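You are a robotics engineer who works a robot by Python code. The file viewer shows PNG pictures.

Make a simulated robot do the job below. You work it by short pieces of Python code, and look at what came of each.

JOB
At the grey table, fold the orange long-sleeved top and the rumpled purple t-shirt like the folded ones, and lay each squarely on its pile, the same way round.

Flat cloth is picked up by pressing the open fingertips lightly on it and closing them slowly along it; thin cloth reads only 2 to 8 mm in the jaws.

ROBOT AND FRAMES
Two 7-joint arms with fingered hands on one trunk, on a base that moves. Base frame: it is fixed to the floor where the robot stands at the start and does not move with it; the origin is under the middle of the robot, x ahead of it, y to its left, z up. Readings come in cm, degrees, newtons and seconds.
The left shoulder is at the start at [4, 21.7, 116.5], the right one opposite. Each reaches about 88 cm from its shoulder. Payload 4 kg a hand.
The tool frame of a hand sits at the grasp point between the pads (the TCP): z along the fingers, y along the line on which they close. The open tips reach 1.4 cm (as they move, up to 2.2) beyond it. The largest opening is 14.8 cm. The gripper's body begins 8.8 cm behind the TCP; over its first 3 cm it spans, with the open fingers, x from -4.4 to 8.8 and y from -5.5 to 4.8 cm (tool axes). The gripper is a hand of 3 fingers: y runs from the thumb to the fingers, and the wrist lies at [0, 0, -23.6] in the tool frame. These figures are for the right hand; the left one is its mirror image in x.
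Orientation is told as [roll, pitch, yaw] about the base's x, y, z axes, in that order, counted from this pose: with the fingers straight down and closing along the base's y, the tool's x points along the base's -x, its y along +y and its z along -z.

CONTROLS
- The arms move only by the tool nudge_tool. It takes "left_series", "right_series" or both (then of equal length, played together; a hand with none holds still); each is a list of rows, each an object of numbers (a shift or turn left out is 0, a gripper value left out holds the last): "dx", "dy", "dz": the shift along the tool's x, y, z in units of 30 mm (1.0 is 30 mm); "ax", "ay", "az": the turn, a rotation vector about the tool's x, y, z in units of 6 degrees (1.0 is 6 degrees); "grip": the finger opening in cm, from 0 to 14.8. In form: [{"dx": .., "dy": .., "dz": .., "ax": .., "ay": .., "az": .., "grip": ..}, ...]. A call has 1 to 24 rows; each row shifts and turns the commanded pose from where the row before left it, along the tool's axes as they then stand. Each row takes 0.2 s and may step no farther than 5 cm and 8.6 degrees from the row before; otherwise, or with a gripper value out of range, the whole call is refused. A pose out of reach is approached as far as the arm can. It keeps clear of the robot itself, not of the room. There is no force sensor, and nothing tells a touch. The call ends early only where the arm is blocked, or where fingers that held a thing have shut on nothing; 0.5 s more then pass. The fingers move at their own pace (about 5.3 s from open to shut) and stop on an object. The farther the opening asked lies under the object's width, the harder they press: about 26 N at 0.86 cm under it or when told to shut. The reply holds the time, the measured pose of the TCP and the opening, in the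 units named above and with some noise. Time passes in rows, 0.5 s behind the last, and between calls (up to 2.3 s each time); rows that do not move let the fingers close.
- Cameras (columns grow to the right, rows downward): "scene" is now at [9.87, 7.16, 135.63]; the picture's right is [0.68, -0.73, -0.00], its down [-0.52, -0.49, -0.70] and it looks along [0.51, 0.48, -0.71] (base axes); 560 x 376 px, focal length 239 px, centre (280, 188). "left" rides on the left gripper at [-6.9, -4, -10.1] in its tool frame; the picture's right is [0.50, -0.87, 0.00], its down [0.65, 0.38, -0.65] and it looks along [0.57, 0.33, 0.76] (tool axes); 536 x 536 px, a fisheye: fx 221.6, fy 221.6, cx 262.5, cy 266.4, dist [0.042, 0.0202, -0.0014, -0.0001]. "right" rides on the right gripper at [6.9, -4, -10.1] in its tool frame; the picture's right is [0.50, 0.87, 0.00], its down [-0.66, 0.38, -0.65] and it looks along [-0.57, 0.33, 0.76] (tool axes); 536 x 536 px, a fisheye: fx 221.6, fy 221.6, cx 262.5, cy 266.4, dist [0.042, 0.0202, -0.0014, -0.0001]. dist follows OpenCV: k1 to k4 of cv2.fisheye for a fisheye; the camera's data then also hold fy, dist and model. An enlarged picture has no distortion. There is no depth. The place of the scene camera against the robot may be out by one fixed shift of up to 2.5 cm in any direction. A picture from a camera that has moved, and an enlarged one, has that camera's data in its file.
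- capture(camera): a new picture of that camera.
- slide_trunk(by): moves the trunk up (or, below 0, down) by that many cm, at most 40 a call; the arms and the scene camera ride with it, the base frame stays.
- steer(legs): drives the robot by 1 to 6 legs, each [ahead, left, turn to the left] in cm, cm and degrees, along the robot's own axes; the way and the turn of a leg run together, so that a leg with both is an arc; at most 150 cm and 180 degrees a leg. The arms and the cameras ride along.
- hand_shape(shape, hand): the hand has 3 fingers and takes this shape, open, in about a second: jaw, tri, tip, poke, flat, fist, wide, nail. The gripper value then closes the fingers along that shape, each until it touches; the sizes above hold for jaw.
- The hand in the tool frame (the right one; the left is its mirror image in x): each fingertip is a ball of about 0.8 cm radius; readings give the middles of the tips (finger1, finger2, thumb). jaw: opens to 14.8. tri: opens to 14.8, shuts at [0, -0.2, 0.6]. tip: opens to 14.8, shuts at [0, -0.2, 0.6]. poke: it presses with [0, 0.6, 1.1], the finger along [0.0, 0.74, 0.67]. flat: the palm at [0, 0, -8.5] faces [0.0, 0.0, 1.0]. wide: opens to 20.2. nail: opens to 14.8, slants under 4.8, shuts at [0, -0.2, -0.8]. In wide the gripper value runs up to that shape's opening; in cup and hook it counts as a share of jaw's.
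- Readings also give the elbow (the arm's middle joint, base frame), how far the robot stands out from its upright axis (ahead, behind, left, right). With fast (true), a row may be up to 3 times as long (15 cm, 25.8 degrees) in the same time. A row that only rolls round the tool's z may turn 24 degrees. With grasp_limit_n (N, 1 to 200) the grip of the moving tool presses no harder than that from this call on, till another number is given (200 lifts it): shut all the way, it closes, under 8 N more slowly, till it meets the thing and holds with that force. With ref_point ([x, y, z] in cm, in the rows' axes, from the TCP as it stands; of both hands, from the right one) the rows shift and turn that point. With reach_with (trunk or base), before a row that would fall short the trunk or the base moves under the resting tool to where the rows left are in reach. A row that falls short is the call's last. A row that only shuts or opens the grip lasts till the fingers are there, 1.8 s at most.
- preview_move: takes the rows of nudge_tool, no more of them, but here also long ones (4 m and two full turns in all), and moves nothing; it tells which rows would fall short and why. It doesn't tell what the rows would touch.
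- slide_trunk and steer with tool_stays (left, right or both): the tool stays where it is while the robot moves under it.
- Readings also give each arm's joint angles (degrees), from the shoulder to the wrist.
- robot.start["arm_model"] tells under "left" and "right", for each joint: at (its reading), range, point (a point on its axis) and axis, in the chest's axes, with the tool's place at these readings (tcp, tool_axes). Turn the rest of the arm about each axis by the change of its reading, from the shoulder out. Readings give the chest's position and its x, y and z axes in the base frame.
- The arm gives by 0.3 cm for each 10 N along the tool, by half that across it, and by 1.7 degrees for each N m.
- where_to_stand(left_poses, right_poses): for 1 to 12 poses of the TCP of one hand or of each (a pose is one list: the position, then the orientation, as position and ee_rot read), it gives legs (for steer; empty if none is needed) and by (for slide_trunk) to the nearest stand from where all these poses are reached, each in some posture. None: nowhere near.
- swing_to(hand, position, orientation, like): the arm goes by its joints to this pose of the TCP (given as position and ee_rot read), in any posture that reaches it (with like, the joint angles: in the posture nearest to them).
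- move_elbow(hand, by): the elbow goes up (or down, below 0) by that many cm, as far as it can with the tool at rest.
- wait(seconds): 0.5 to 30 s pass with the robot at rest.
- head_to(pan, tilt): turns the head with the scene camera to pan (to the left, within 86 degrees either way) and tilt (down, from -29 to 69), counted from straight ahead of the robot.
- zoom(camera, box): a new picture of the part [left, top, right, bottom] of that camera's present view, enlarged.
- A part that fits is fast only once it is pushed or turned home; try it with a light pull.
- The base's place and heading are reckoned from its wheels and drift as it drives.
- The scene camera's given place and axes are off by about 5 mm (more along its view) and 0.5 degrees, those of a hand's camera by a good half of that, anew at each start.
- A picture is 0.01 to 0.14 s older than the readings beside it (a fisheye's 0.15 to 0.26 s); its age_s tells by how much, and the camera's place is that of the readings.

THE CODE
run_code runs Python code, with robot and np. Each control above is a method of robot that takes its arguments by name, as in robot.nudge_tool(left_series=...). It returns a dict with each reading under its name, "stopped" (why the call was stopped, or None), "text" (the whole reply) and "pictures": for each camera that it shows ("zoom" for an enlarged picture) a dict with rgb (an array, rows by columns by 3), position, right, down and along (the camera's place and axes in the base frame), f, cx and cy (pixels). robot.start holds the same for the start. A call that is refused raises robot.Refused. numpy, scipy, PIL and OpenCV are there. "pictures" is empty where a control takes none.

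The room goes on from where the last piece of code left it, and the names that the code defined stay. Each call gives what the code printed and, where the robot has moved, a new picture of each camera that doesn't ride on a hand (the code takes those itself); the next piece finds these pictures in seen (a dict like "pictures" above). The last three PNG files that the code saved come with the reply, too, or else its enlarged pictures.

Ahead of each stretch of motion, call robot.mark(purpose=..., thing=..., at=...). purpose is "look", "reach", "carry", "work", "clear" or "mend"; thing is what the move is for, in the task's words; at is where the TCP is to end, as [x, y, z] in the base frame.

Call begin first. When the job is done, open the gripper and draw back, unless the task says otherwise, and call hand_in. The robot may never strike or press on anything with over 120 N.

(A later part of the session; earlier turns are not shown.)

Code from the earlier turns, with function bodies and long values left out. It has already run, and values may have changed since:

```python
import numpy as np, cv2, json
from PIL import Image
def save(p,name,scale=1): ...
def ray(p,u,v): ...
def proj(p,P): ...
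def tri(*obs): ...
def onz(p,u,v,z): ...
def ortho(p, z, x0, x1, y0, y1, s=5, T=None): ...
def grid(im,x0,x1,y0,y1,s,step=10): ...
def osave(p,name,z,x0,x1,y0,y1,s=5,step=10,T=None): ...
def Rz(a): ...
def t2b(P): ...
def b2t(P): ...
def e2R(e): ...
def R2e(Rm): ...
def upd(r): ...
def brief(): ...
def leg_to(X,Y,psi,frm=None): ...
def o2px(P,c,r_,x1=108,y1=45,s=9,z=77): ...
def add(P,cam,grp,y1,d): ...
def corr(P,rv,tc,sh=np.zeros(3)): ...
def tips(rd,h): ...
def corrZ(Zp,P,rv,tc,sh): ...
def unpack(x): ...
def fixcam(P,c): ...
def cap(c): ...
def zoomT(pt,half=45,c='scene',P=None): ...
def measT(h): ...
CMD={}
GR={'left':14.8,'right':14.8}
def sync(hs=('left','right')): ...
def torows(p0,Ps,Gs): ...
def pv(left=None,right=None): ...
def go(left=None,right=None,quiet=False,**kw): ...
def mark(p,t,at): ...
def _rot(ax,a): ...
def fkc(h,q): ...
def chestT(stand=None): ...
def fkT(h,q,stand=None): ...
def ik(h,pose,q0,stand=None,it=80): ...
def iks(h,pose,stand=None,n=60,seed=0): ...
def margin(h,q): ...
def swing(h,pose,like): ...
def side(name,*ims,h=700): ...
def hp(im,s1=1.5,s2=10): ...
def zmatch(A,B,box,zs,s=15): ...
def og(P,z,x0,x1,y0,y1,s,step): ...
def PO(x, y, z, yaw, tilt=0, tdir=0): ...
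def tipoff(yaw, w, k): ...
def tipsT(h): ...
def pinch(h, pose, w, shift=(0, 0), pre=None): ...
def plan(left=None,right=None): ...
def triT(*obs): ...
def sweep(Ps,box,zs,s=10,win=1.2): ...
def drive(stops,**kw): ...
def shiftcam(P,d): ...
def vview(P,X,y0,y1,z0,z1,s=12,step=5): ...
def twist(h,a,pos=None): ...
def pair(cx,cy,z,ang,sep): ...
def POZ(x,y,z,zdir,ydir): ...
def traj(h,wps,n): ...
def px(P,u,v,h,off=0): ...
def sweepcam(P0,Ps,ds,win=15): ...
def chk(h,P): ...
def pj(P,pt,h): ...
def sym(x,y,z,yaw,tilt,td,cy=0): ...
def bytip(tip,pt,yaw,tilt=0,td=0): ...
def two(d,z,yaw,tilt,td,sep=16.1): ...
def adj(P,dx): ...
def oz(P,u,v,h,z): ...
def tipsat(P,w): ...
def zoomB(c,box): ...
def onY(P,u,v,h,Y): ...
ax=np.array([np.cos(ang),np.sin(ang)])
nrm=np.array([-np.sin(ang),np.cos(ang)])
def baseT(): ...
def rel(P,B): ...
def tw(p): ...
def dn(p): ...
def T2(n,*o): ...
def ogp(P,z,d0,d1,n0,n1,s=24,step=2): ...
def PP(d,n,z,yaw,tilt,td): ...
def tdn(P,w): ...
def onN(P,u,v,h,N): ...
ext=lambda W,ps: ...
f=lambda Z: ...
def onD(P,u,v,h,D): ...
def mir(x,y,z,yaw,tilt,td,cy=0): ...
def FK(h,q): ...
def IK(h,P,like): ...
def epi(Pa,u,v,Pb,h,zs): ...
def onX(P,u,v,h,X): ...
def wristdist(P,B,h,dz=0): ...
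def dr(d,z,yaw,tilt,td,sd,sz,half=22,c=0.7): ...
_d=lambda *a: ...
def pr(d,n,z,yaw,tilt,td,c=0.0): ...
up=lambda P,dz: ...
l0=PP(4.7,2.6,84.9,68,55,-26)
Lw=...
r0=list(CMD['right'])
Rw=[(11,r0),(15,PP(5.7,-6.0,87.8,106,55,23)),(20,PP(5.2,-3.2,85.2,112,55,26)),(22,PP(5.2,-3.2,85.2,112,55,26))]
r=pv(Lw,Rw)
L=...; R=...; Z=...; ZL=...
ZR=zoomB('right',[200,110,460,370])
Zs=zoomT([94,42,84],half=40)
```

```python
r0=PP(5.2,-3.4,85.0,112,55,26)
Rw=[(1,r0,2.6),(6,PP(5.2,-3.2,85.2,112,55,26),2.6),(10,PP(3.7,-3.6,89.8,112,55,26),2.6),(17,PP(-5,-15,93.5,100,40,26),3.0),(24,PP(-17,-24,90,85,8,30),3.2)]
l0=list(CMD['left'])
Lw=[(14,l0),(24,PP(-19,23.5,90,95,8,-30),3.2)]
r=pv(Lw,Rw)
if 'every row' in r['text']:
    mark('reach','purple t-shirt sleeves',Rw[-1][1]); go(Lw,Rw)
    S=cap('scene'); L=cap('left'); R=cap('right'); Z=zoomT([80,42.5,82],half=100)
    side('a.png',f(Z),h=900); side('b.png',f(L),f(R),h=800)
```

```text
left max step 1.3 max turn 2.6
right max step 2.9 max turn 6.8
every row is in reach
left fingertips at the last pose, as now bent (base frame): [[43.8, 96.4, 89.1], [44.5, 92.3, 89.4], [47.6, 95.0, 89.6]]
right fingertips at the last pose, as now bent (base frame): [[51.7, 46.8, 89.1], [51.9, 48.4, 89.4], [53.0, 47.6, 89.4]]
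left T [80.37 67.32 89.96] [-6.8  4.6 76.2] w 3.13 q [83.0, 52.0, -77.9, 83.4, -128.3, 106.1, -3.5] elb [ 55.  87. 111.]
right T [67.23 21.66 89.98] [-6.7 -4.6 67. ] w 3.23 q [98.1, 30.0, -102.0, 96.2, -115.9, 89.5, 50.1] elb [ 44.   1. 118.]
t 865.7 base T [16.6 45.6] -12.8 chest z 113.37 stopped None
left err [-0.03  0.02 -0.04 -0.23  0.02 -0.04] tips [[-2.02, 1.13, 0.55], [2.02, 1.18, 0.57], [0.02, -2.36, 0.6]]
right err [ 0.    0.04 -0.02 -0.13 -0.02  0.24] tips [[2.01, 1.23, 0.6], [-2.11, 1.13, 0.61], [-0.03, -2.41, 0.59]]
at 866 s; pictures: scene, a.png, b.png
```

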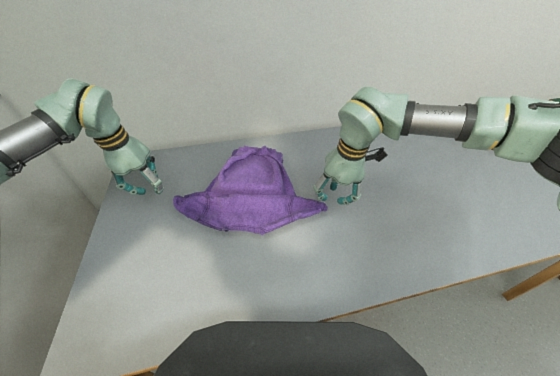

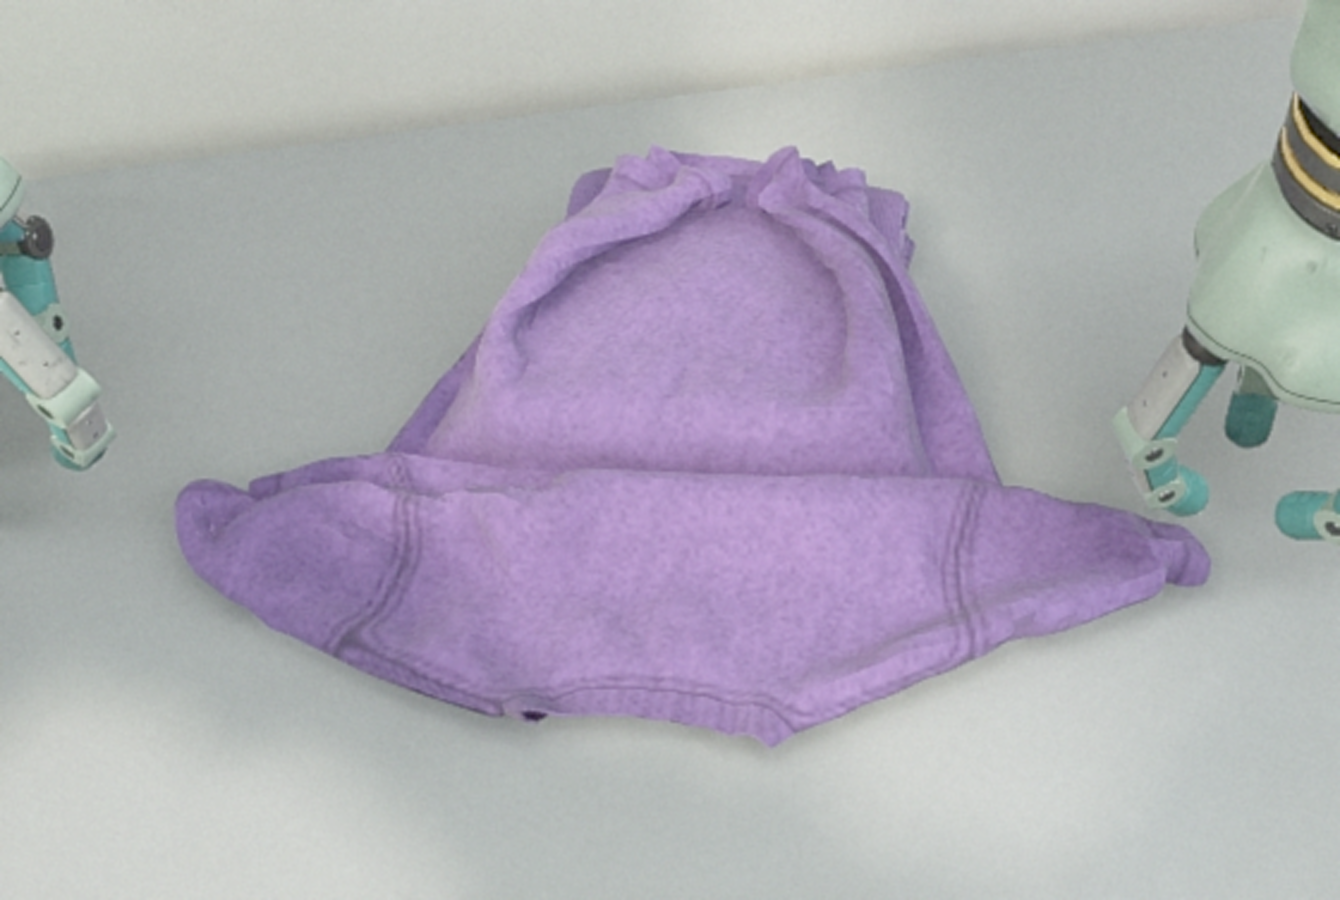

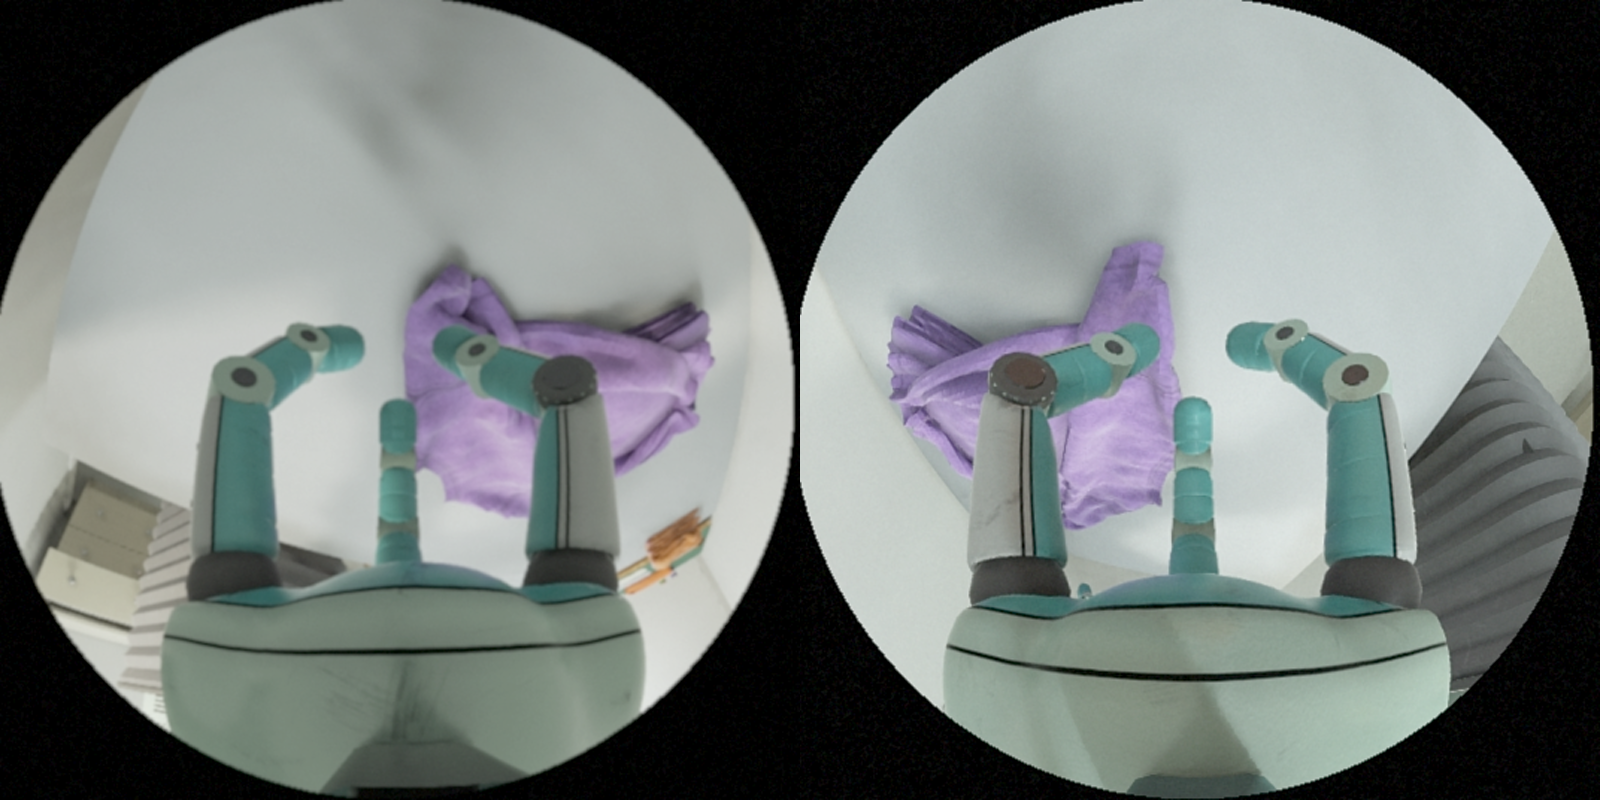

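```python
pL=PP(-17,19,80,0,0,0)[:3]; pR=PP(-15.5,-20,80,0,0,0)[:3]
ZL=zoomT(pL,half=60,c='left'); ZR=zoomT(pR,half=60,c='right'); SL=zoomT(pL,half=28); SR=zoomT(pR,half=28)
side('a.png',f(SL),f(ZL),h=720); side('b.png',f(SR),f(ZR),h=720)
Image.fromarray(ogp(Z,80.5,-30,12,-27,27,26).astype(np.uint8)).save('c.png')
```

```text
at 866 s; pictures: a.png, b.png, c.png
```

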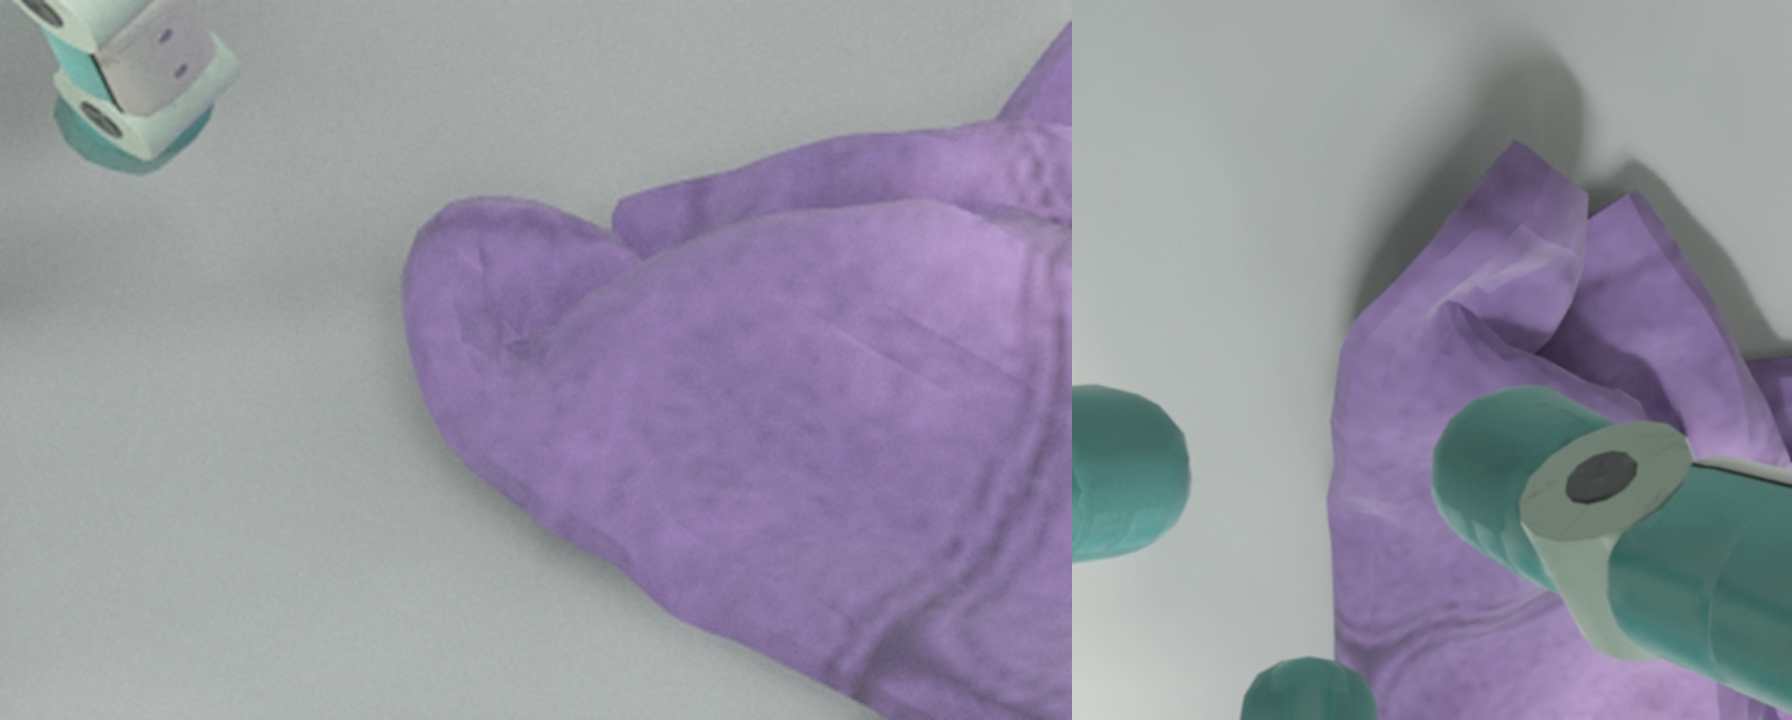

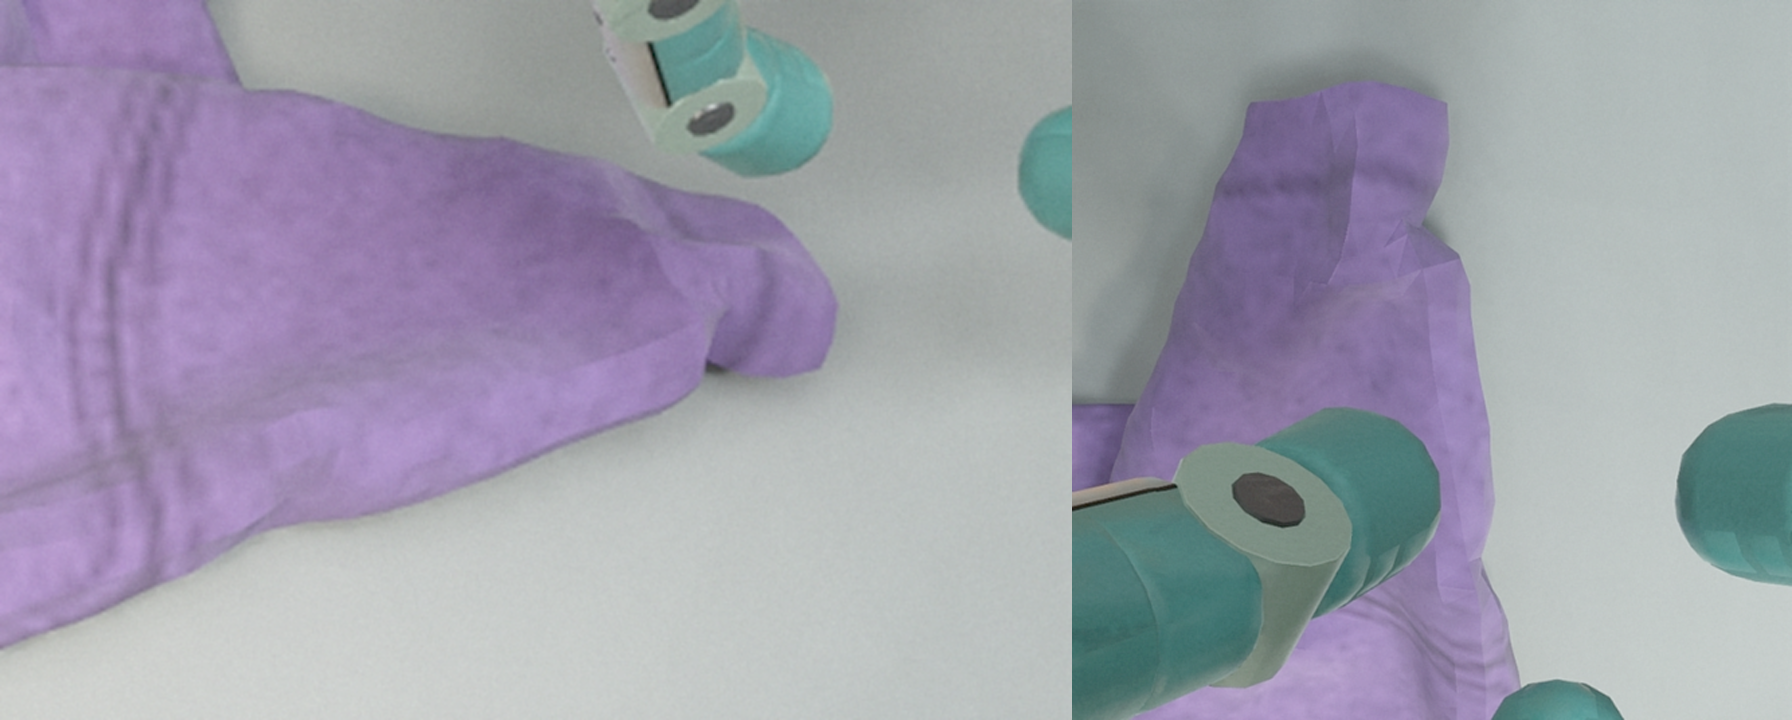

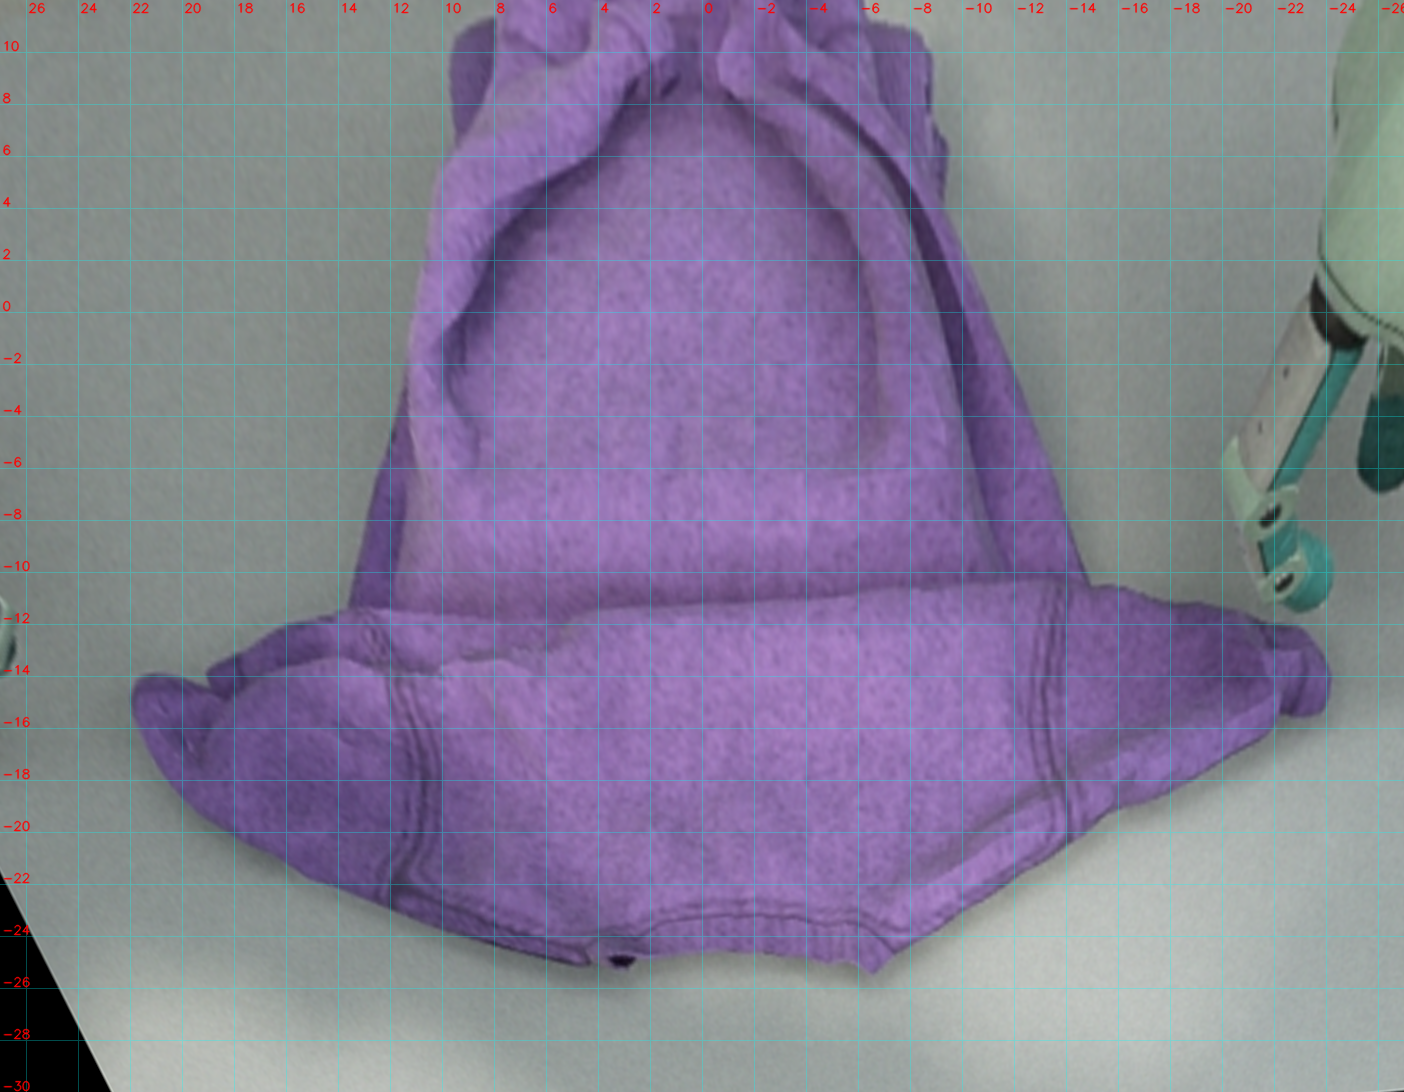

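```python
qL=PP(-21,11.5,80,0,0,0)[:3]; qR=PP(-19.5,-13,80,0,0,0)[:3]
ZL=zoomT(qL,half=50,c='left'); ZR=zoomT(qR,half=50,c='right'); SL=zoomT(qL,half=28); SR=zoomT(qR,half=28)
side('a.png',f(SL),f(ZL),h=720); side('b.png',f(SR),f(ZR),h=720)
```

```text
at 866 s; pictures: a.png, b.png
```

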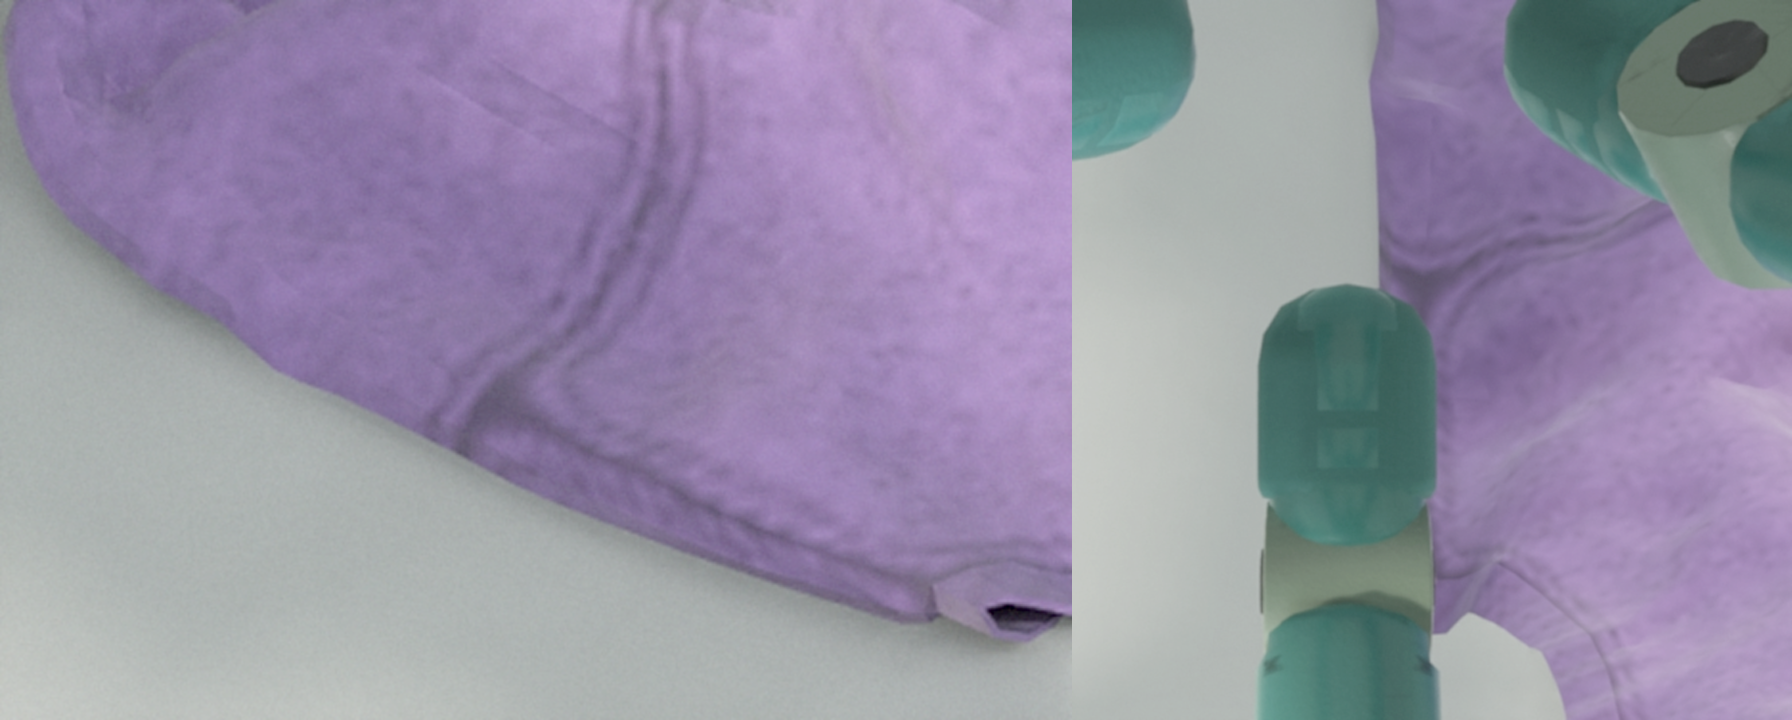

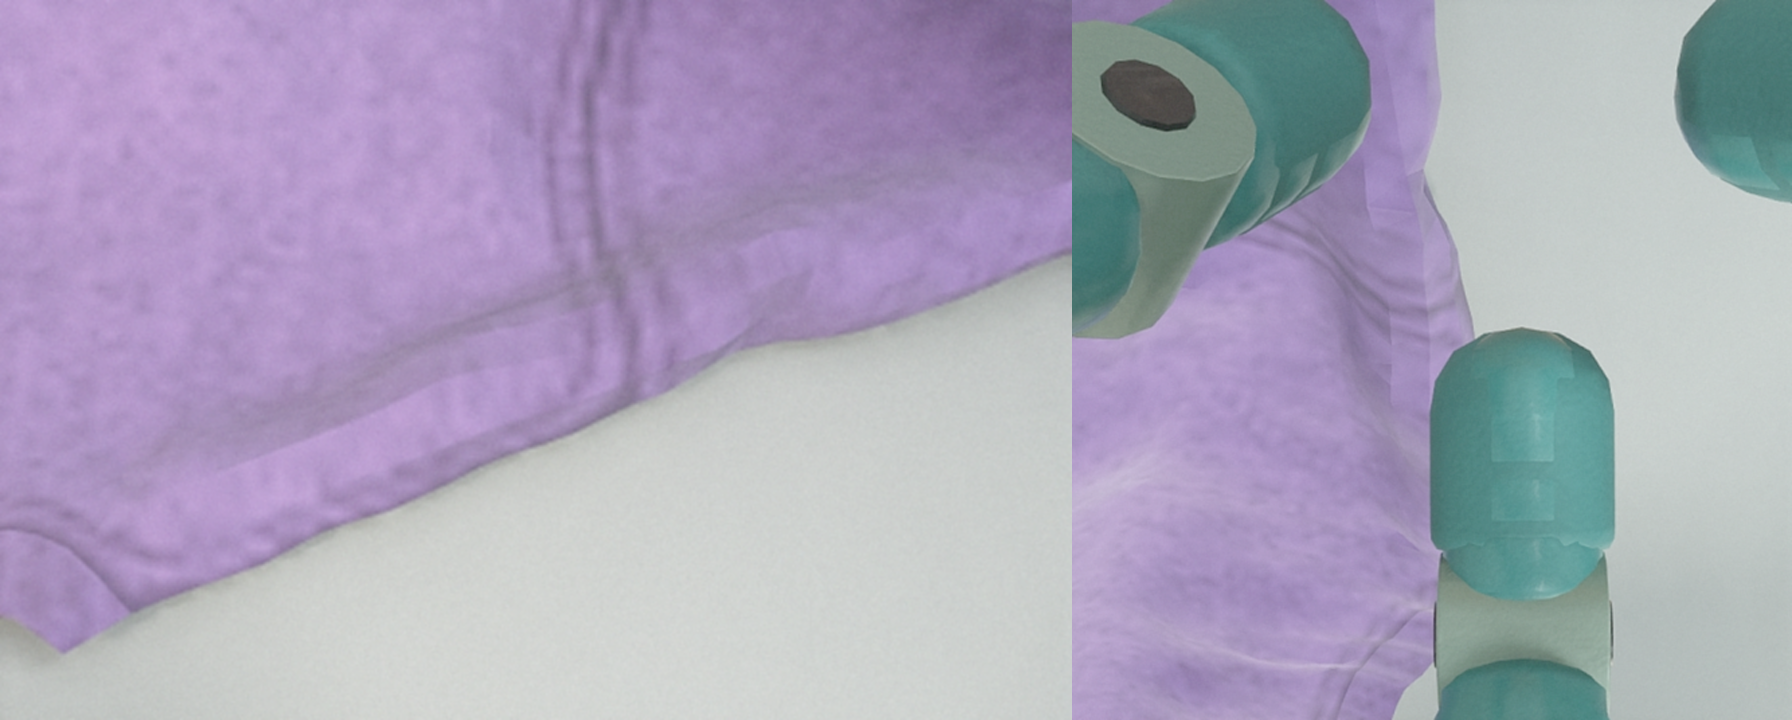

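```python
o=1072
T2('L seam junction',px(SL,503,397,720),px(ZL,1432-o,285,720))
T2('L seam bend',px(SL,590,305,720),px(ZL,1520-o,243,720))
T2('L edge kink',px(SL,277,370,720),px(ZL,1370-o,82,720))
T2('L collar',px(SL,937,618,720),px(ZL,1447-o,632,720))
T2('R seam groove',px(SR,612,270,720),px(ZR,1380-o,310,720))
T2('R edge kink',px(SR,745,345,720),px(ZR,1424-o,178,720))
T2('R seam edge',px(SR,635,400,720),px(ZR,1468-o,310,720))
T2('R collar seam',px(SR,130,608,720),px(ZR,1425-o,606,720))
print(dn(oz(SR,610,410,720,79)),dn(oz(SR,380,512,720,79)),dn(oz(SR,63,652,720,79)),dn(oz(SL,462,455,720,79)),dn(oz(SL,690,555,720,79)))
```

```text
L seam junction [75.3 57.2 78.9] d,n,z [-20.6  12.3  78.9] [0.24, 0.24]
L seam bend [77.  56.1 78.5] d,n,z [-18.7  11.8  78.5] [0.03, 0.03]
L edge kink [77.3 60.8 78. ] d,n,z [-19.9  16.4  78. ] [0.18, 0.18]
L collar [69.3 50.6 80.2] d,n,z [-24.2   4.1  80.2] [0.62, 0.62]
R seam groove [69.6 31.6 80.3] d,n,z [-17.9 -13.8  80.3] [0.04, 0.04]
R edge kink [69.1 29.7 78.8] d,n,z [-17.8 -15.7  78.8] [0.11, 0.11]
R seam edge [67.9 31.8 79.6] d,n,z [-19.6 -14.1  79.6] [0.16, 0.16]
R collar seam [67.3 40.  79.3] d,n,z [-22.8  -6.5  79.3] [1.13, 1.13]
[-19.5 -13.9  79. ] [-21.7 -10.6  79. ] [-24.5  -6.4  79. ] [-22.   12.6  79. ] [-23.4   8.6  79. ]
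at 866 s; pictures: none, as the robot has not moved
```

```python
PL=PP(-21.35,11.4,79.47,131,0,0); PR=PP(-20.75,-10.55,79.5,61,0,0)
Lw=[(7,up(PL,4.2),2.8),(12,PL,2.8)]; Rw=[(7,up(PR,4.5),2.8),(12,PR,2.8)]
r=pv(Lw,Rw)
if 'every row' in r['text']:
    mark('reach','purple t-shirt shoulders',PR); go(Lw,Rw,quiet=True)
    sL=0.5*(0.95*ax-0.33*nrm); sR=0.5*(0.86*ax+0.51*nrm)
    go(pinch('left',PL,2.8,sL),pinch('right',PR,2.8,sR)); GR['left']=GR['right']=0
    ZL=zoomT(measT('left')[:3],half=80,c='left'); ZR=zoomT(measT('right')[:3],half=80,c='right'); Z=zoomT([74,45,80],half=80)
    side('a.png',f(ZL),f(ZR),h=700); side('b.png',f(Z),h=700)
```

```text
left max step 2.9 max turn 7.9
right max step 3.2 max turn 5.4
every row is in reach
left fingertips at the last pose, as now bent (base frame): [[41.8, 82.9, 78.8], [44.9, 80.0, 78.8], [45.8, 84.1, 78.8]]
right fingertips at the last pose, as now bent (base frame): [[45.2, 59.2, 78.9], [46.8, 63.0, 78.9], [49.3, 59.7, 78.9]]
left T [74.66 56.25 79.7 ] [ -0.1   0.1 112.6] w 0.0 q [69.9, 37.9, -75.5, 88.0, -142.1, 110.9, 47.5] elb [ 58.  79. 104.]
right T [68.35 35.81 79.68] [ 0.1  0.  42.5] w 0.0 q [85.7, 6.2, -102.6, 76.1, -118.1, 90.8, 78.1] elb [ 51.  15. 110.]
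t 871.9 base T [16.6 45.7] -12.8 chest z 113.5 stopped None
left err [-0.07 -0.01  0.23 -0.1   0.1   0.1 ] tips [[-0.48, 0.6, 0.64], [0.99, 0.61, 0.47], [0.03, -0.46, 0.51]]
right err [-0.07  0.14  0.18  0.1   0.   -0.  ] tips [[0.66, 0.61, 0.74], [-0.83, 0.62, 0.67], [0.02, -0.65, 0.59]]
at 872 s; pictures: scene, a.png, b.png
```

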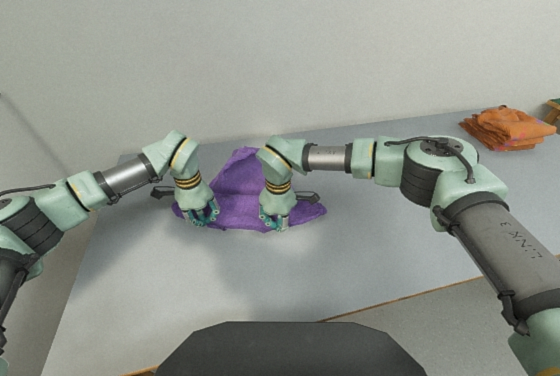

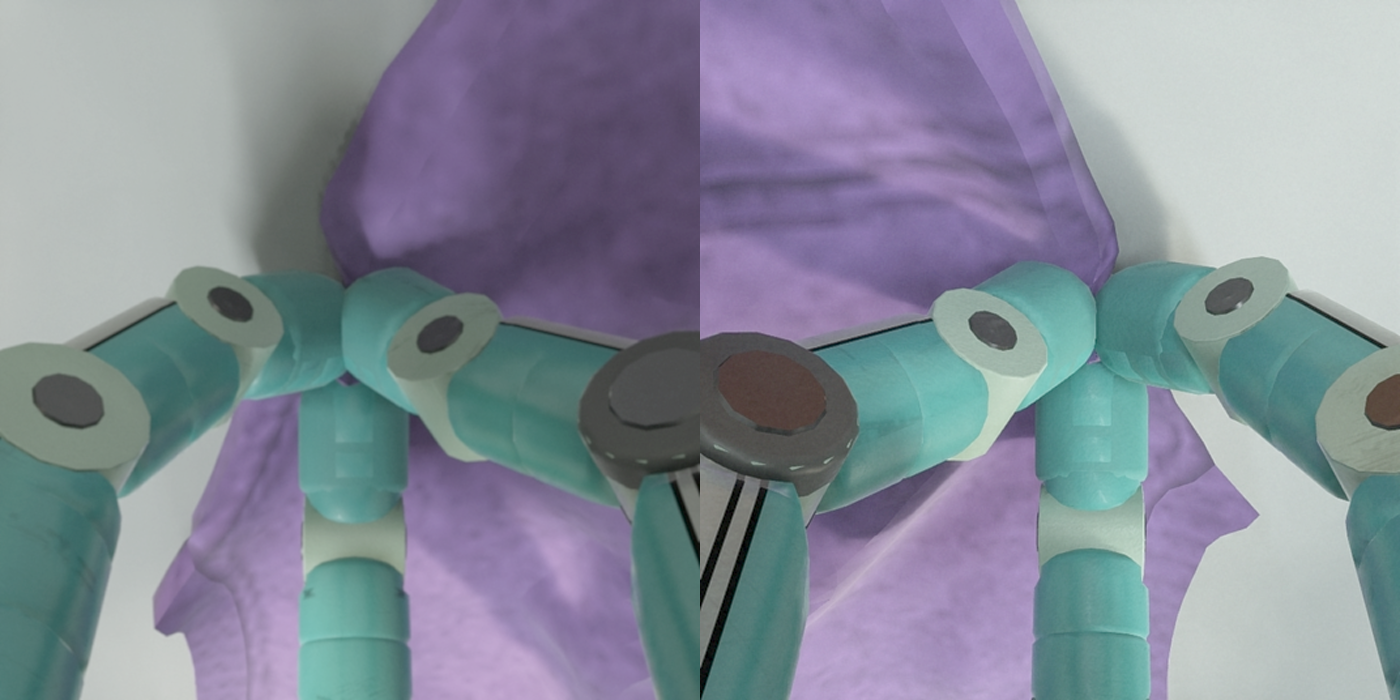

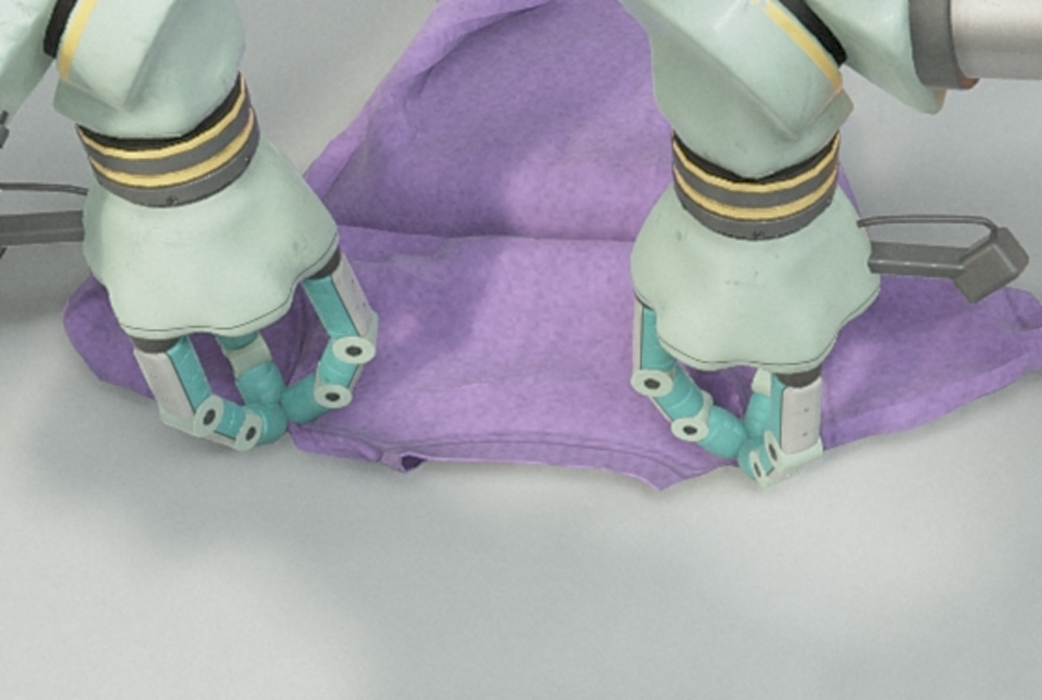

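```python
Lw=[(5,PP(-22.3,11.6,84.5,131,0,0)),(11,PP(-26.3,12.1,83.8,131,0,0))]
Rw=[(5,PP(-22.2,-10.1,84.5,61,0,0)),(11,PP(-27.2,-9.7,83.8,61,0,0))]
r=pv(Lw,Rw)
if 'every row' in r['text']:
    mark('work','purple t-shirt shoulders',Rw[-1][1]); go(Lw,Rw)
    L=cap('left'); R=cap('right'); Z=zoomT([78,43,82],half=100)
    side('a.png',f(Z),h=900); side('b.png',f(L),f(R),h=800)
```

```text
left max step 1.5 max turn 0.0
right max step 1.5 max turn 0.0
every row is in reach
left fingertips at the last pose, as now bent (base frame): [[38.4, 82.4, 83.0], [39.5, 81.4, 83.2], [39.5, 82.9, 83.2]]
right fingertips at the last pose, as now bent (base frame): [[39.7, 60.3, 83.1], [40.3, 61.7, 83.2], [41.2, 60.5, 83.2]]
left T [69.88 58.75 83.74] [ -0.1   0.  112.5] w 0.0 q [72.2, 45.7, -75.1, 103.9, -140.8, 116.3, 52.7] elb [ 57.  84. 106.]
right T [62.1  38.5  83.83] [ 0.   0.  42.5] w 0.0 q [89.7, 8.5, -100.6, 94.3, -119.9, 94.9, 92.0] elb [ 51.  13. 113.]
t 874.7 base T [16.6 45.6] -12.8 chest z 113.5 stopped None
left err [ 0.02 -0.05 -0.06 -0.1   0.    0.  ] tips [[-0.42, 0.54, 0.59], [1.13, 0.66, 0.58], [0.06, -0.49, 0.64]]
right err [ 0.01  0.09  0.03  0.    0.   -0.  ] tips [[0.66, 0.61, 0.74], [-0.83, 0.62, 0.67], [0.02, -0.65, 0.59]]
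at 875 s; pictures: scene, a.png, b.png
```

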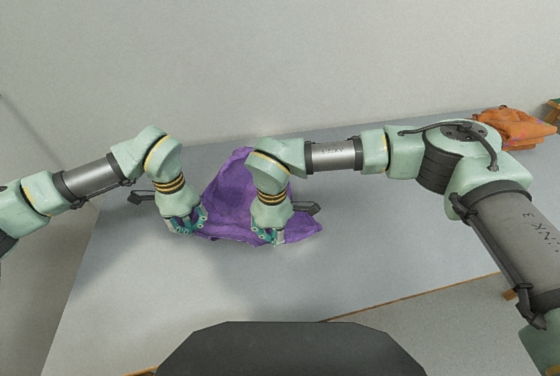

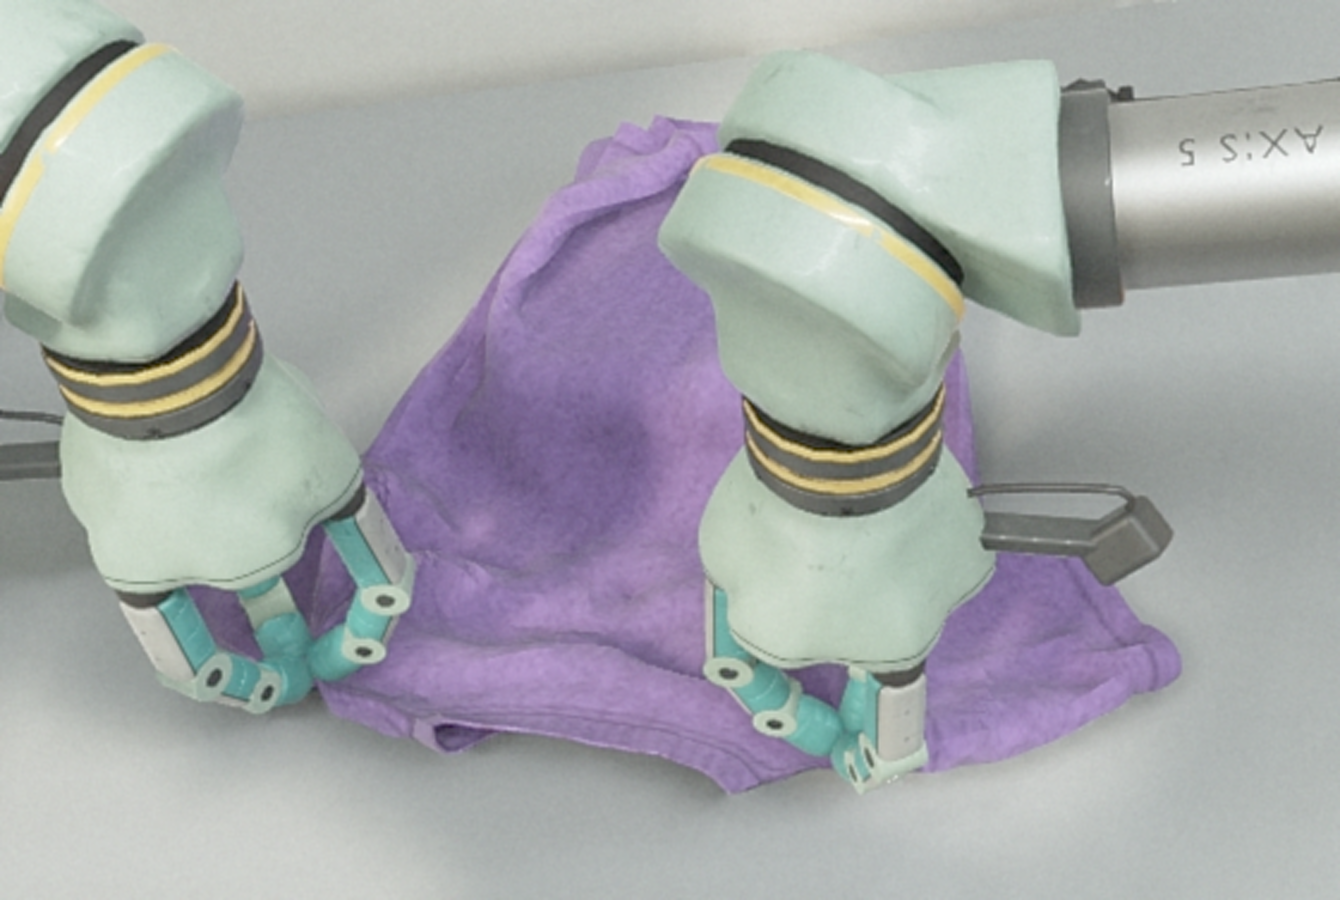

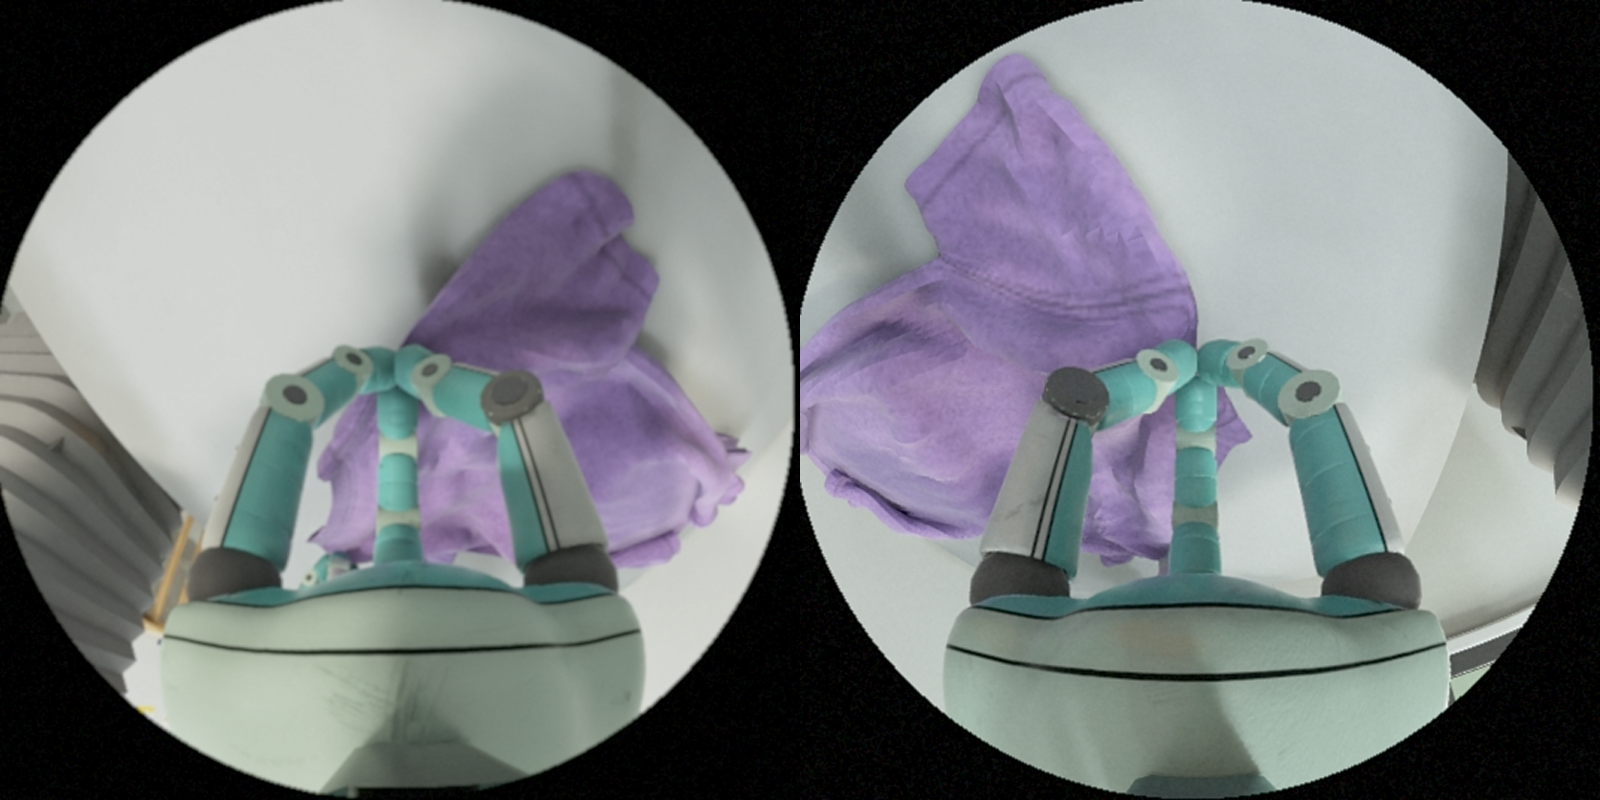

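```python
Z0=Z
Lw=[(7,PP(-29.0,12.3,80.4,131,0,0))]; Rw=[(7,PP(-30.0,-9.8,80.4,61,0,0))]
r=pv(Lw,Rw)
if 'every row' in r['text']:
    go(Lw,Rw)
    L=cap('left'); R=cap('right'); Z=zoomT([78,43,82],half=100)
    side('a.png',f(Z),h=900); side('b.png',f(L),f(R),h=800)
    Image.fromarray(np.hstack([ogp(P,82.6,-14,14,-14,16,24) for P in (Z0,Z)]).astype(np.uint8)).save('c.png')
```

```text
left max step 0.9 max turn 0.0
right max step 0.9 max turn 0.0
every row is in reach
left fingertips at the last pose, as now bent (base frame): [[35.8, 82.3, 79.7], [36.9, 81.2, 79.8], [36.8, 82.8, 79.7]]
right fingertips at the last pose, as now bent (base frame): [[37.0, 60.0, 79.7], [37.5, 61.3, 79.8], [38.4, 60.1, 79.8]]
left T [67.34 59.81 80.35] [ -0.1   0.  112.5] w 0.0 q [66.8, 48.2, -74.9, 108.8, -142.7, 112.9, 56.7] elb [ 55.  85. 104.]
right T [59.4  39.28 80.36] [ 0.  -0.1 42.5] w 0.0 q [85.9, 8.5, -102.3, 98.9, -124.2, 93.0, 98.3] elb [ 51.  13. 110.]
t 876.5 base T [16.6 45.6] -12.8 chest z 113.5 stopped None
left err [-0.03 -0.04 -0.05 -0.1   0.    0.  ] tips [[-0.42, 0.54, 0.59], [1.13, 0.66, 0.58], [0.06, -0.49, 0.64]]
right err [-0.    0.08 -0.04  0.   -0.1  -0.  ] tips [[0.66, 0.61, 0.74], [-0.83, 0.62, 0.67], [0.02, -0.65, 0.59]]
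at 877 s; pictures: scene, a.png, b.png, c.png
```

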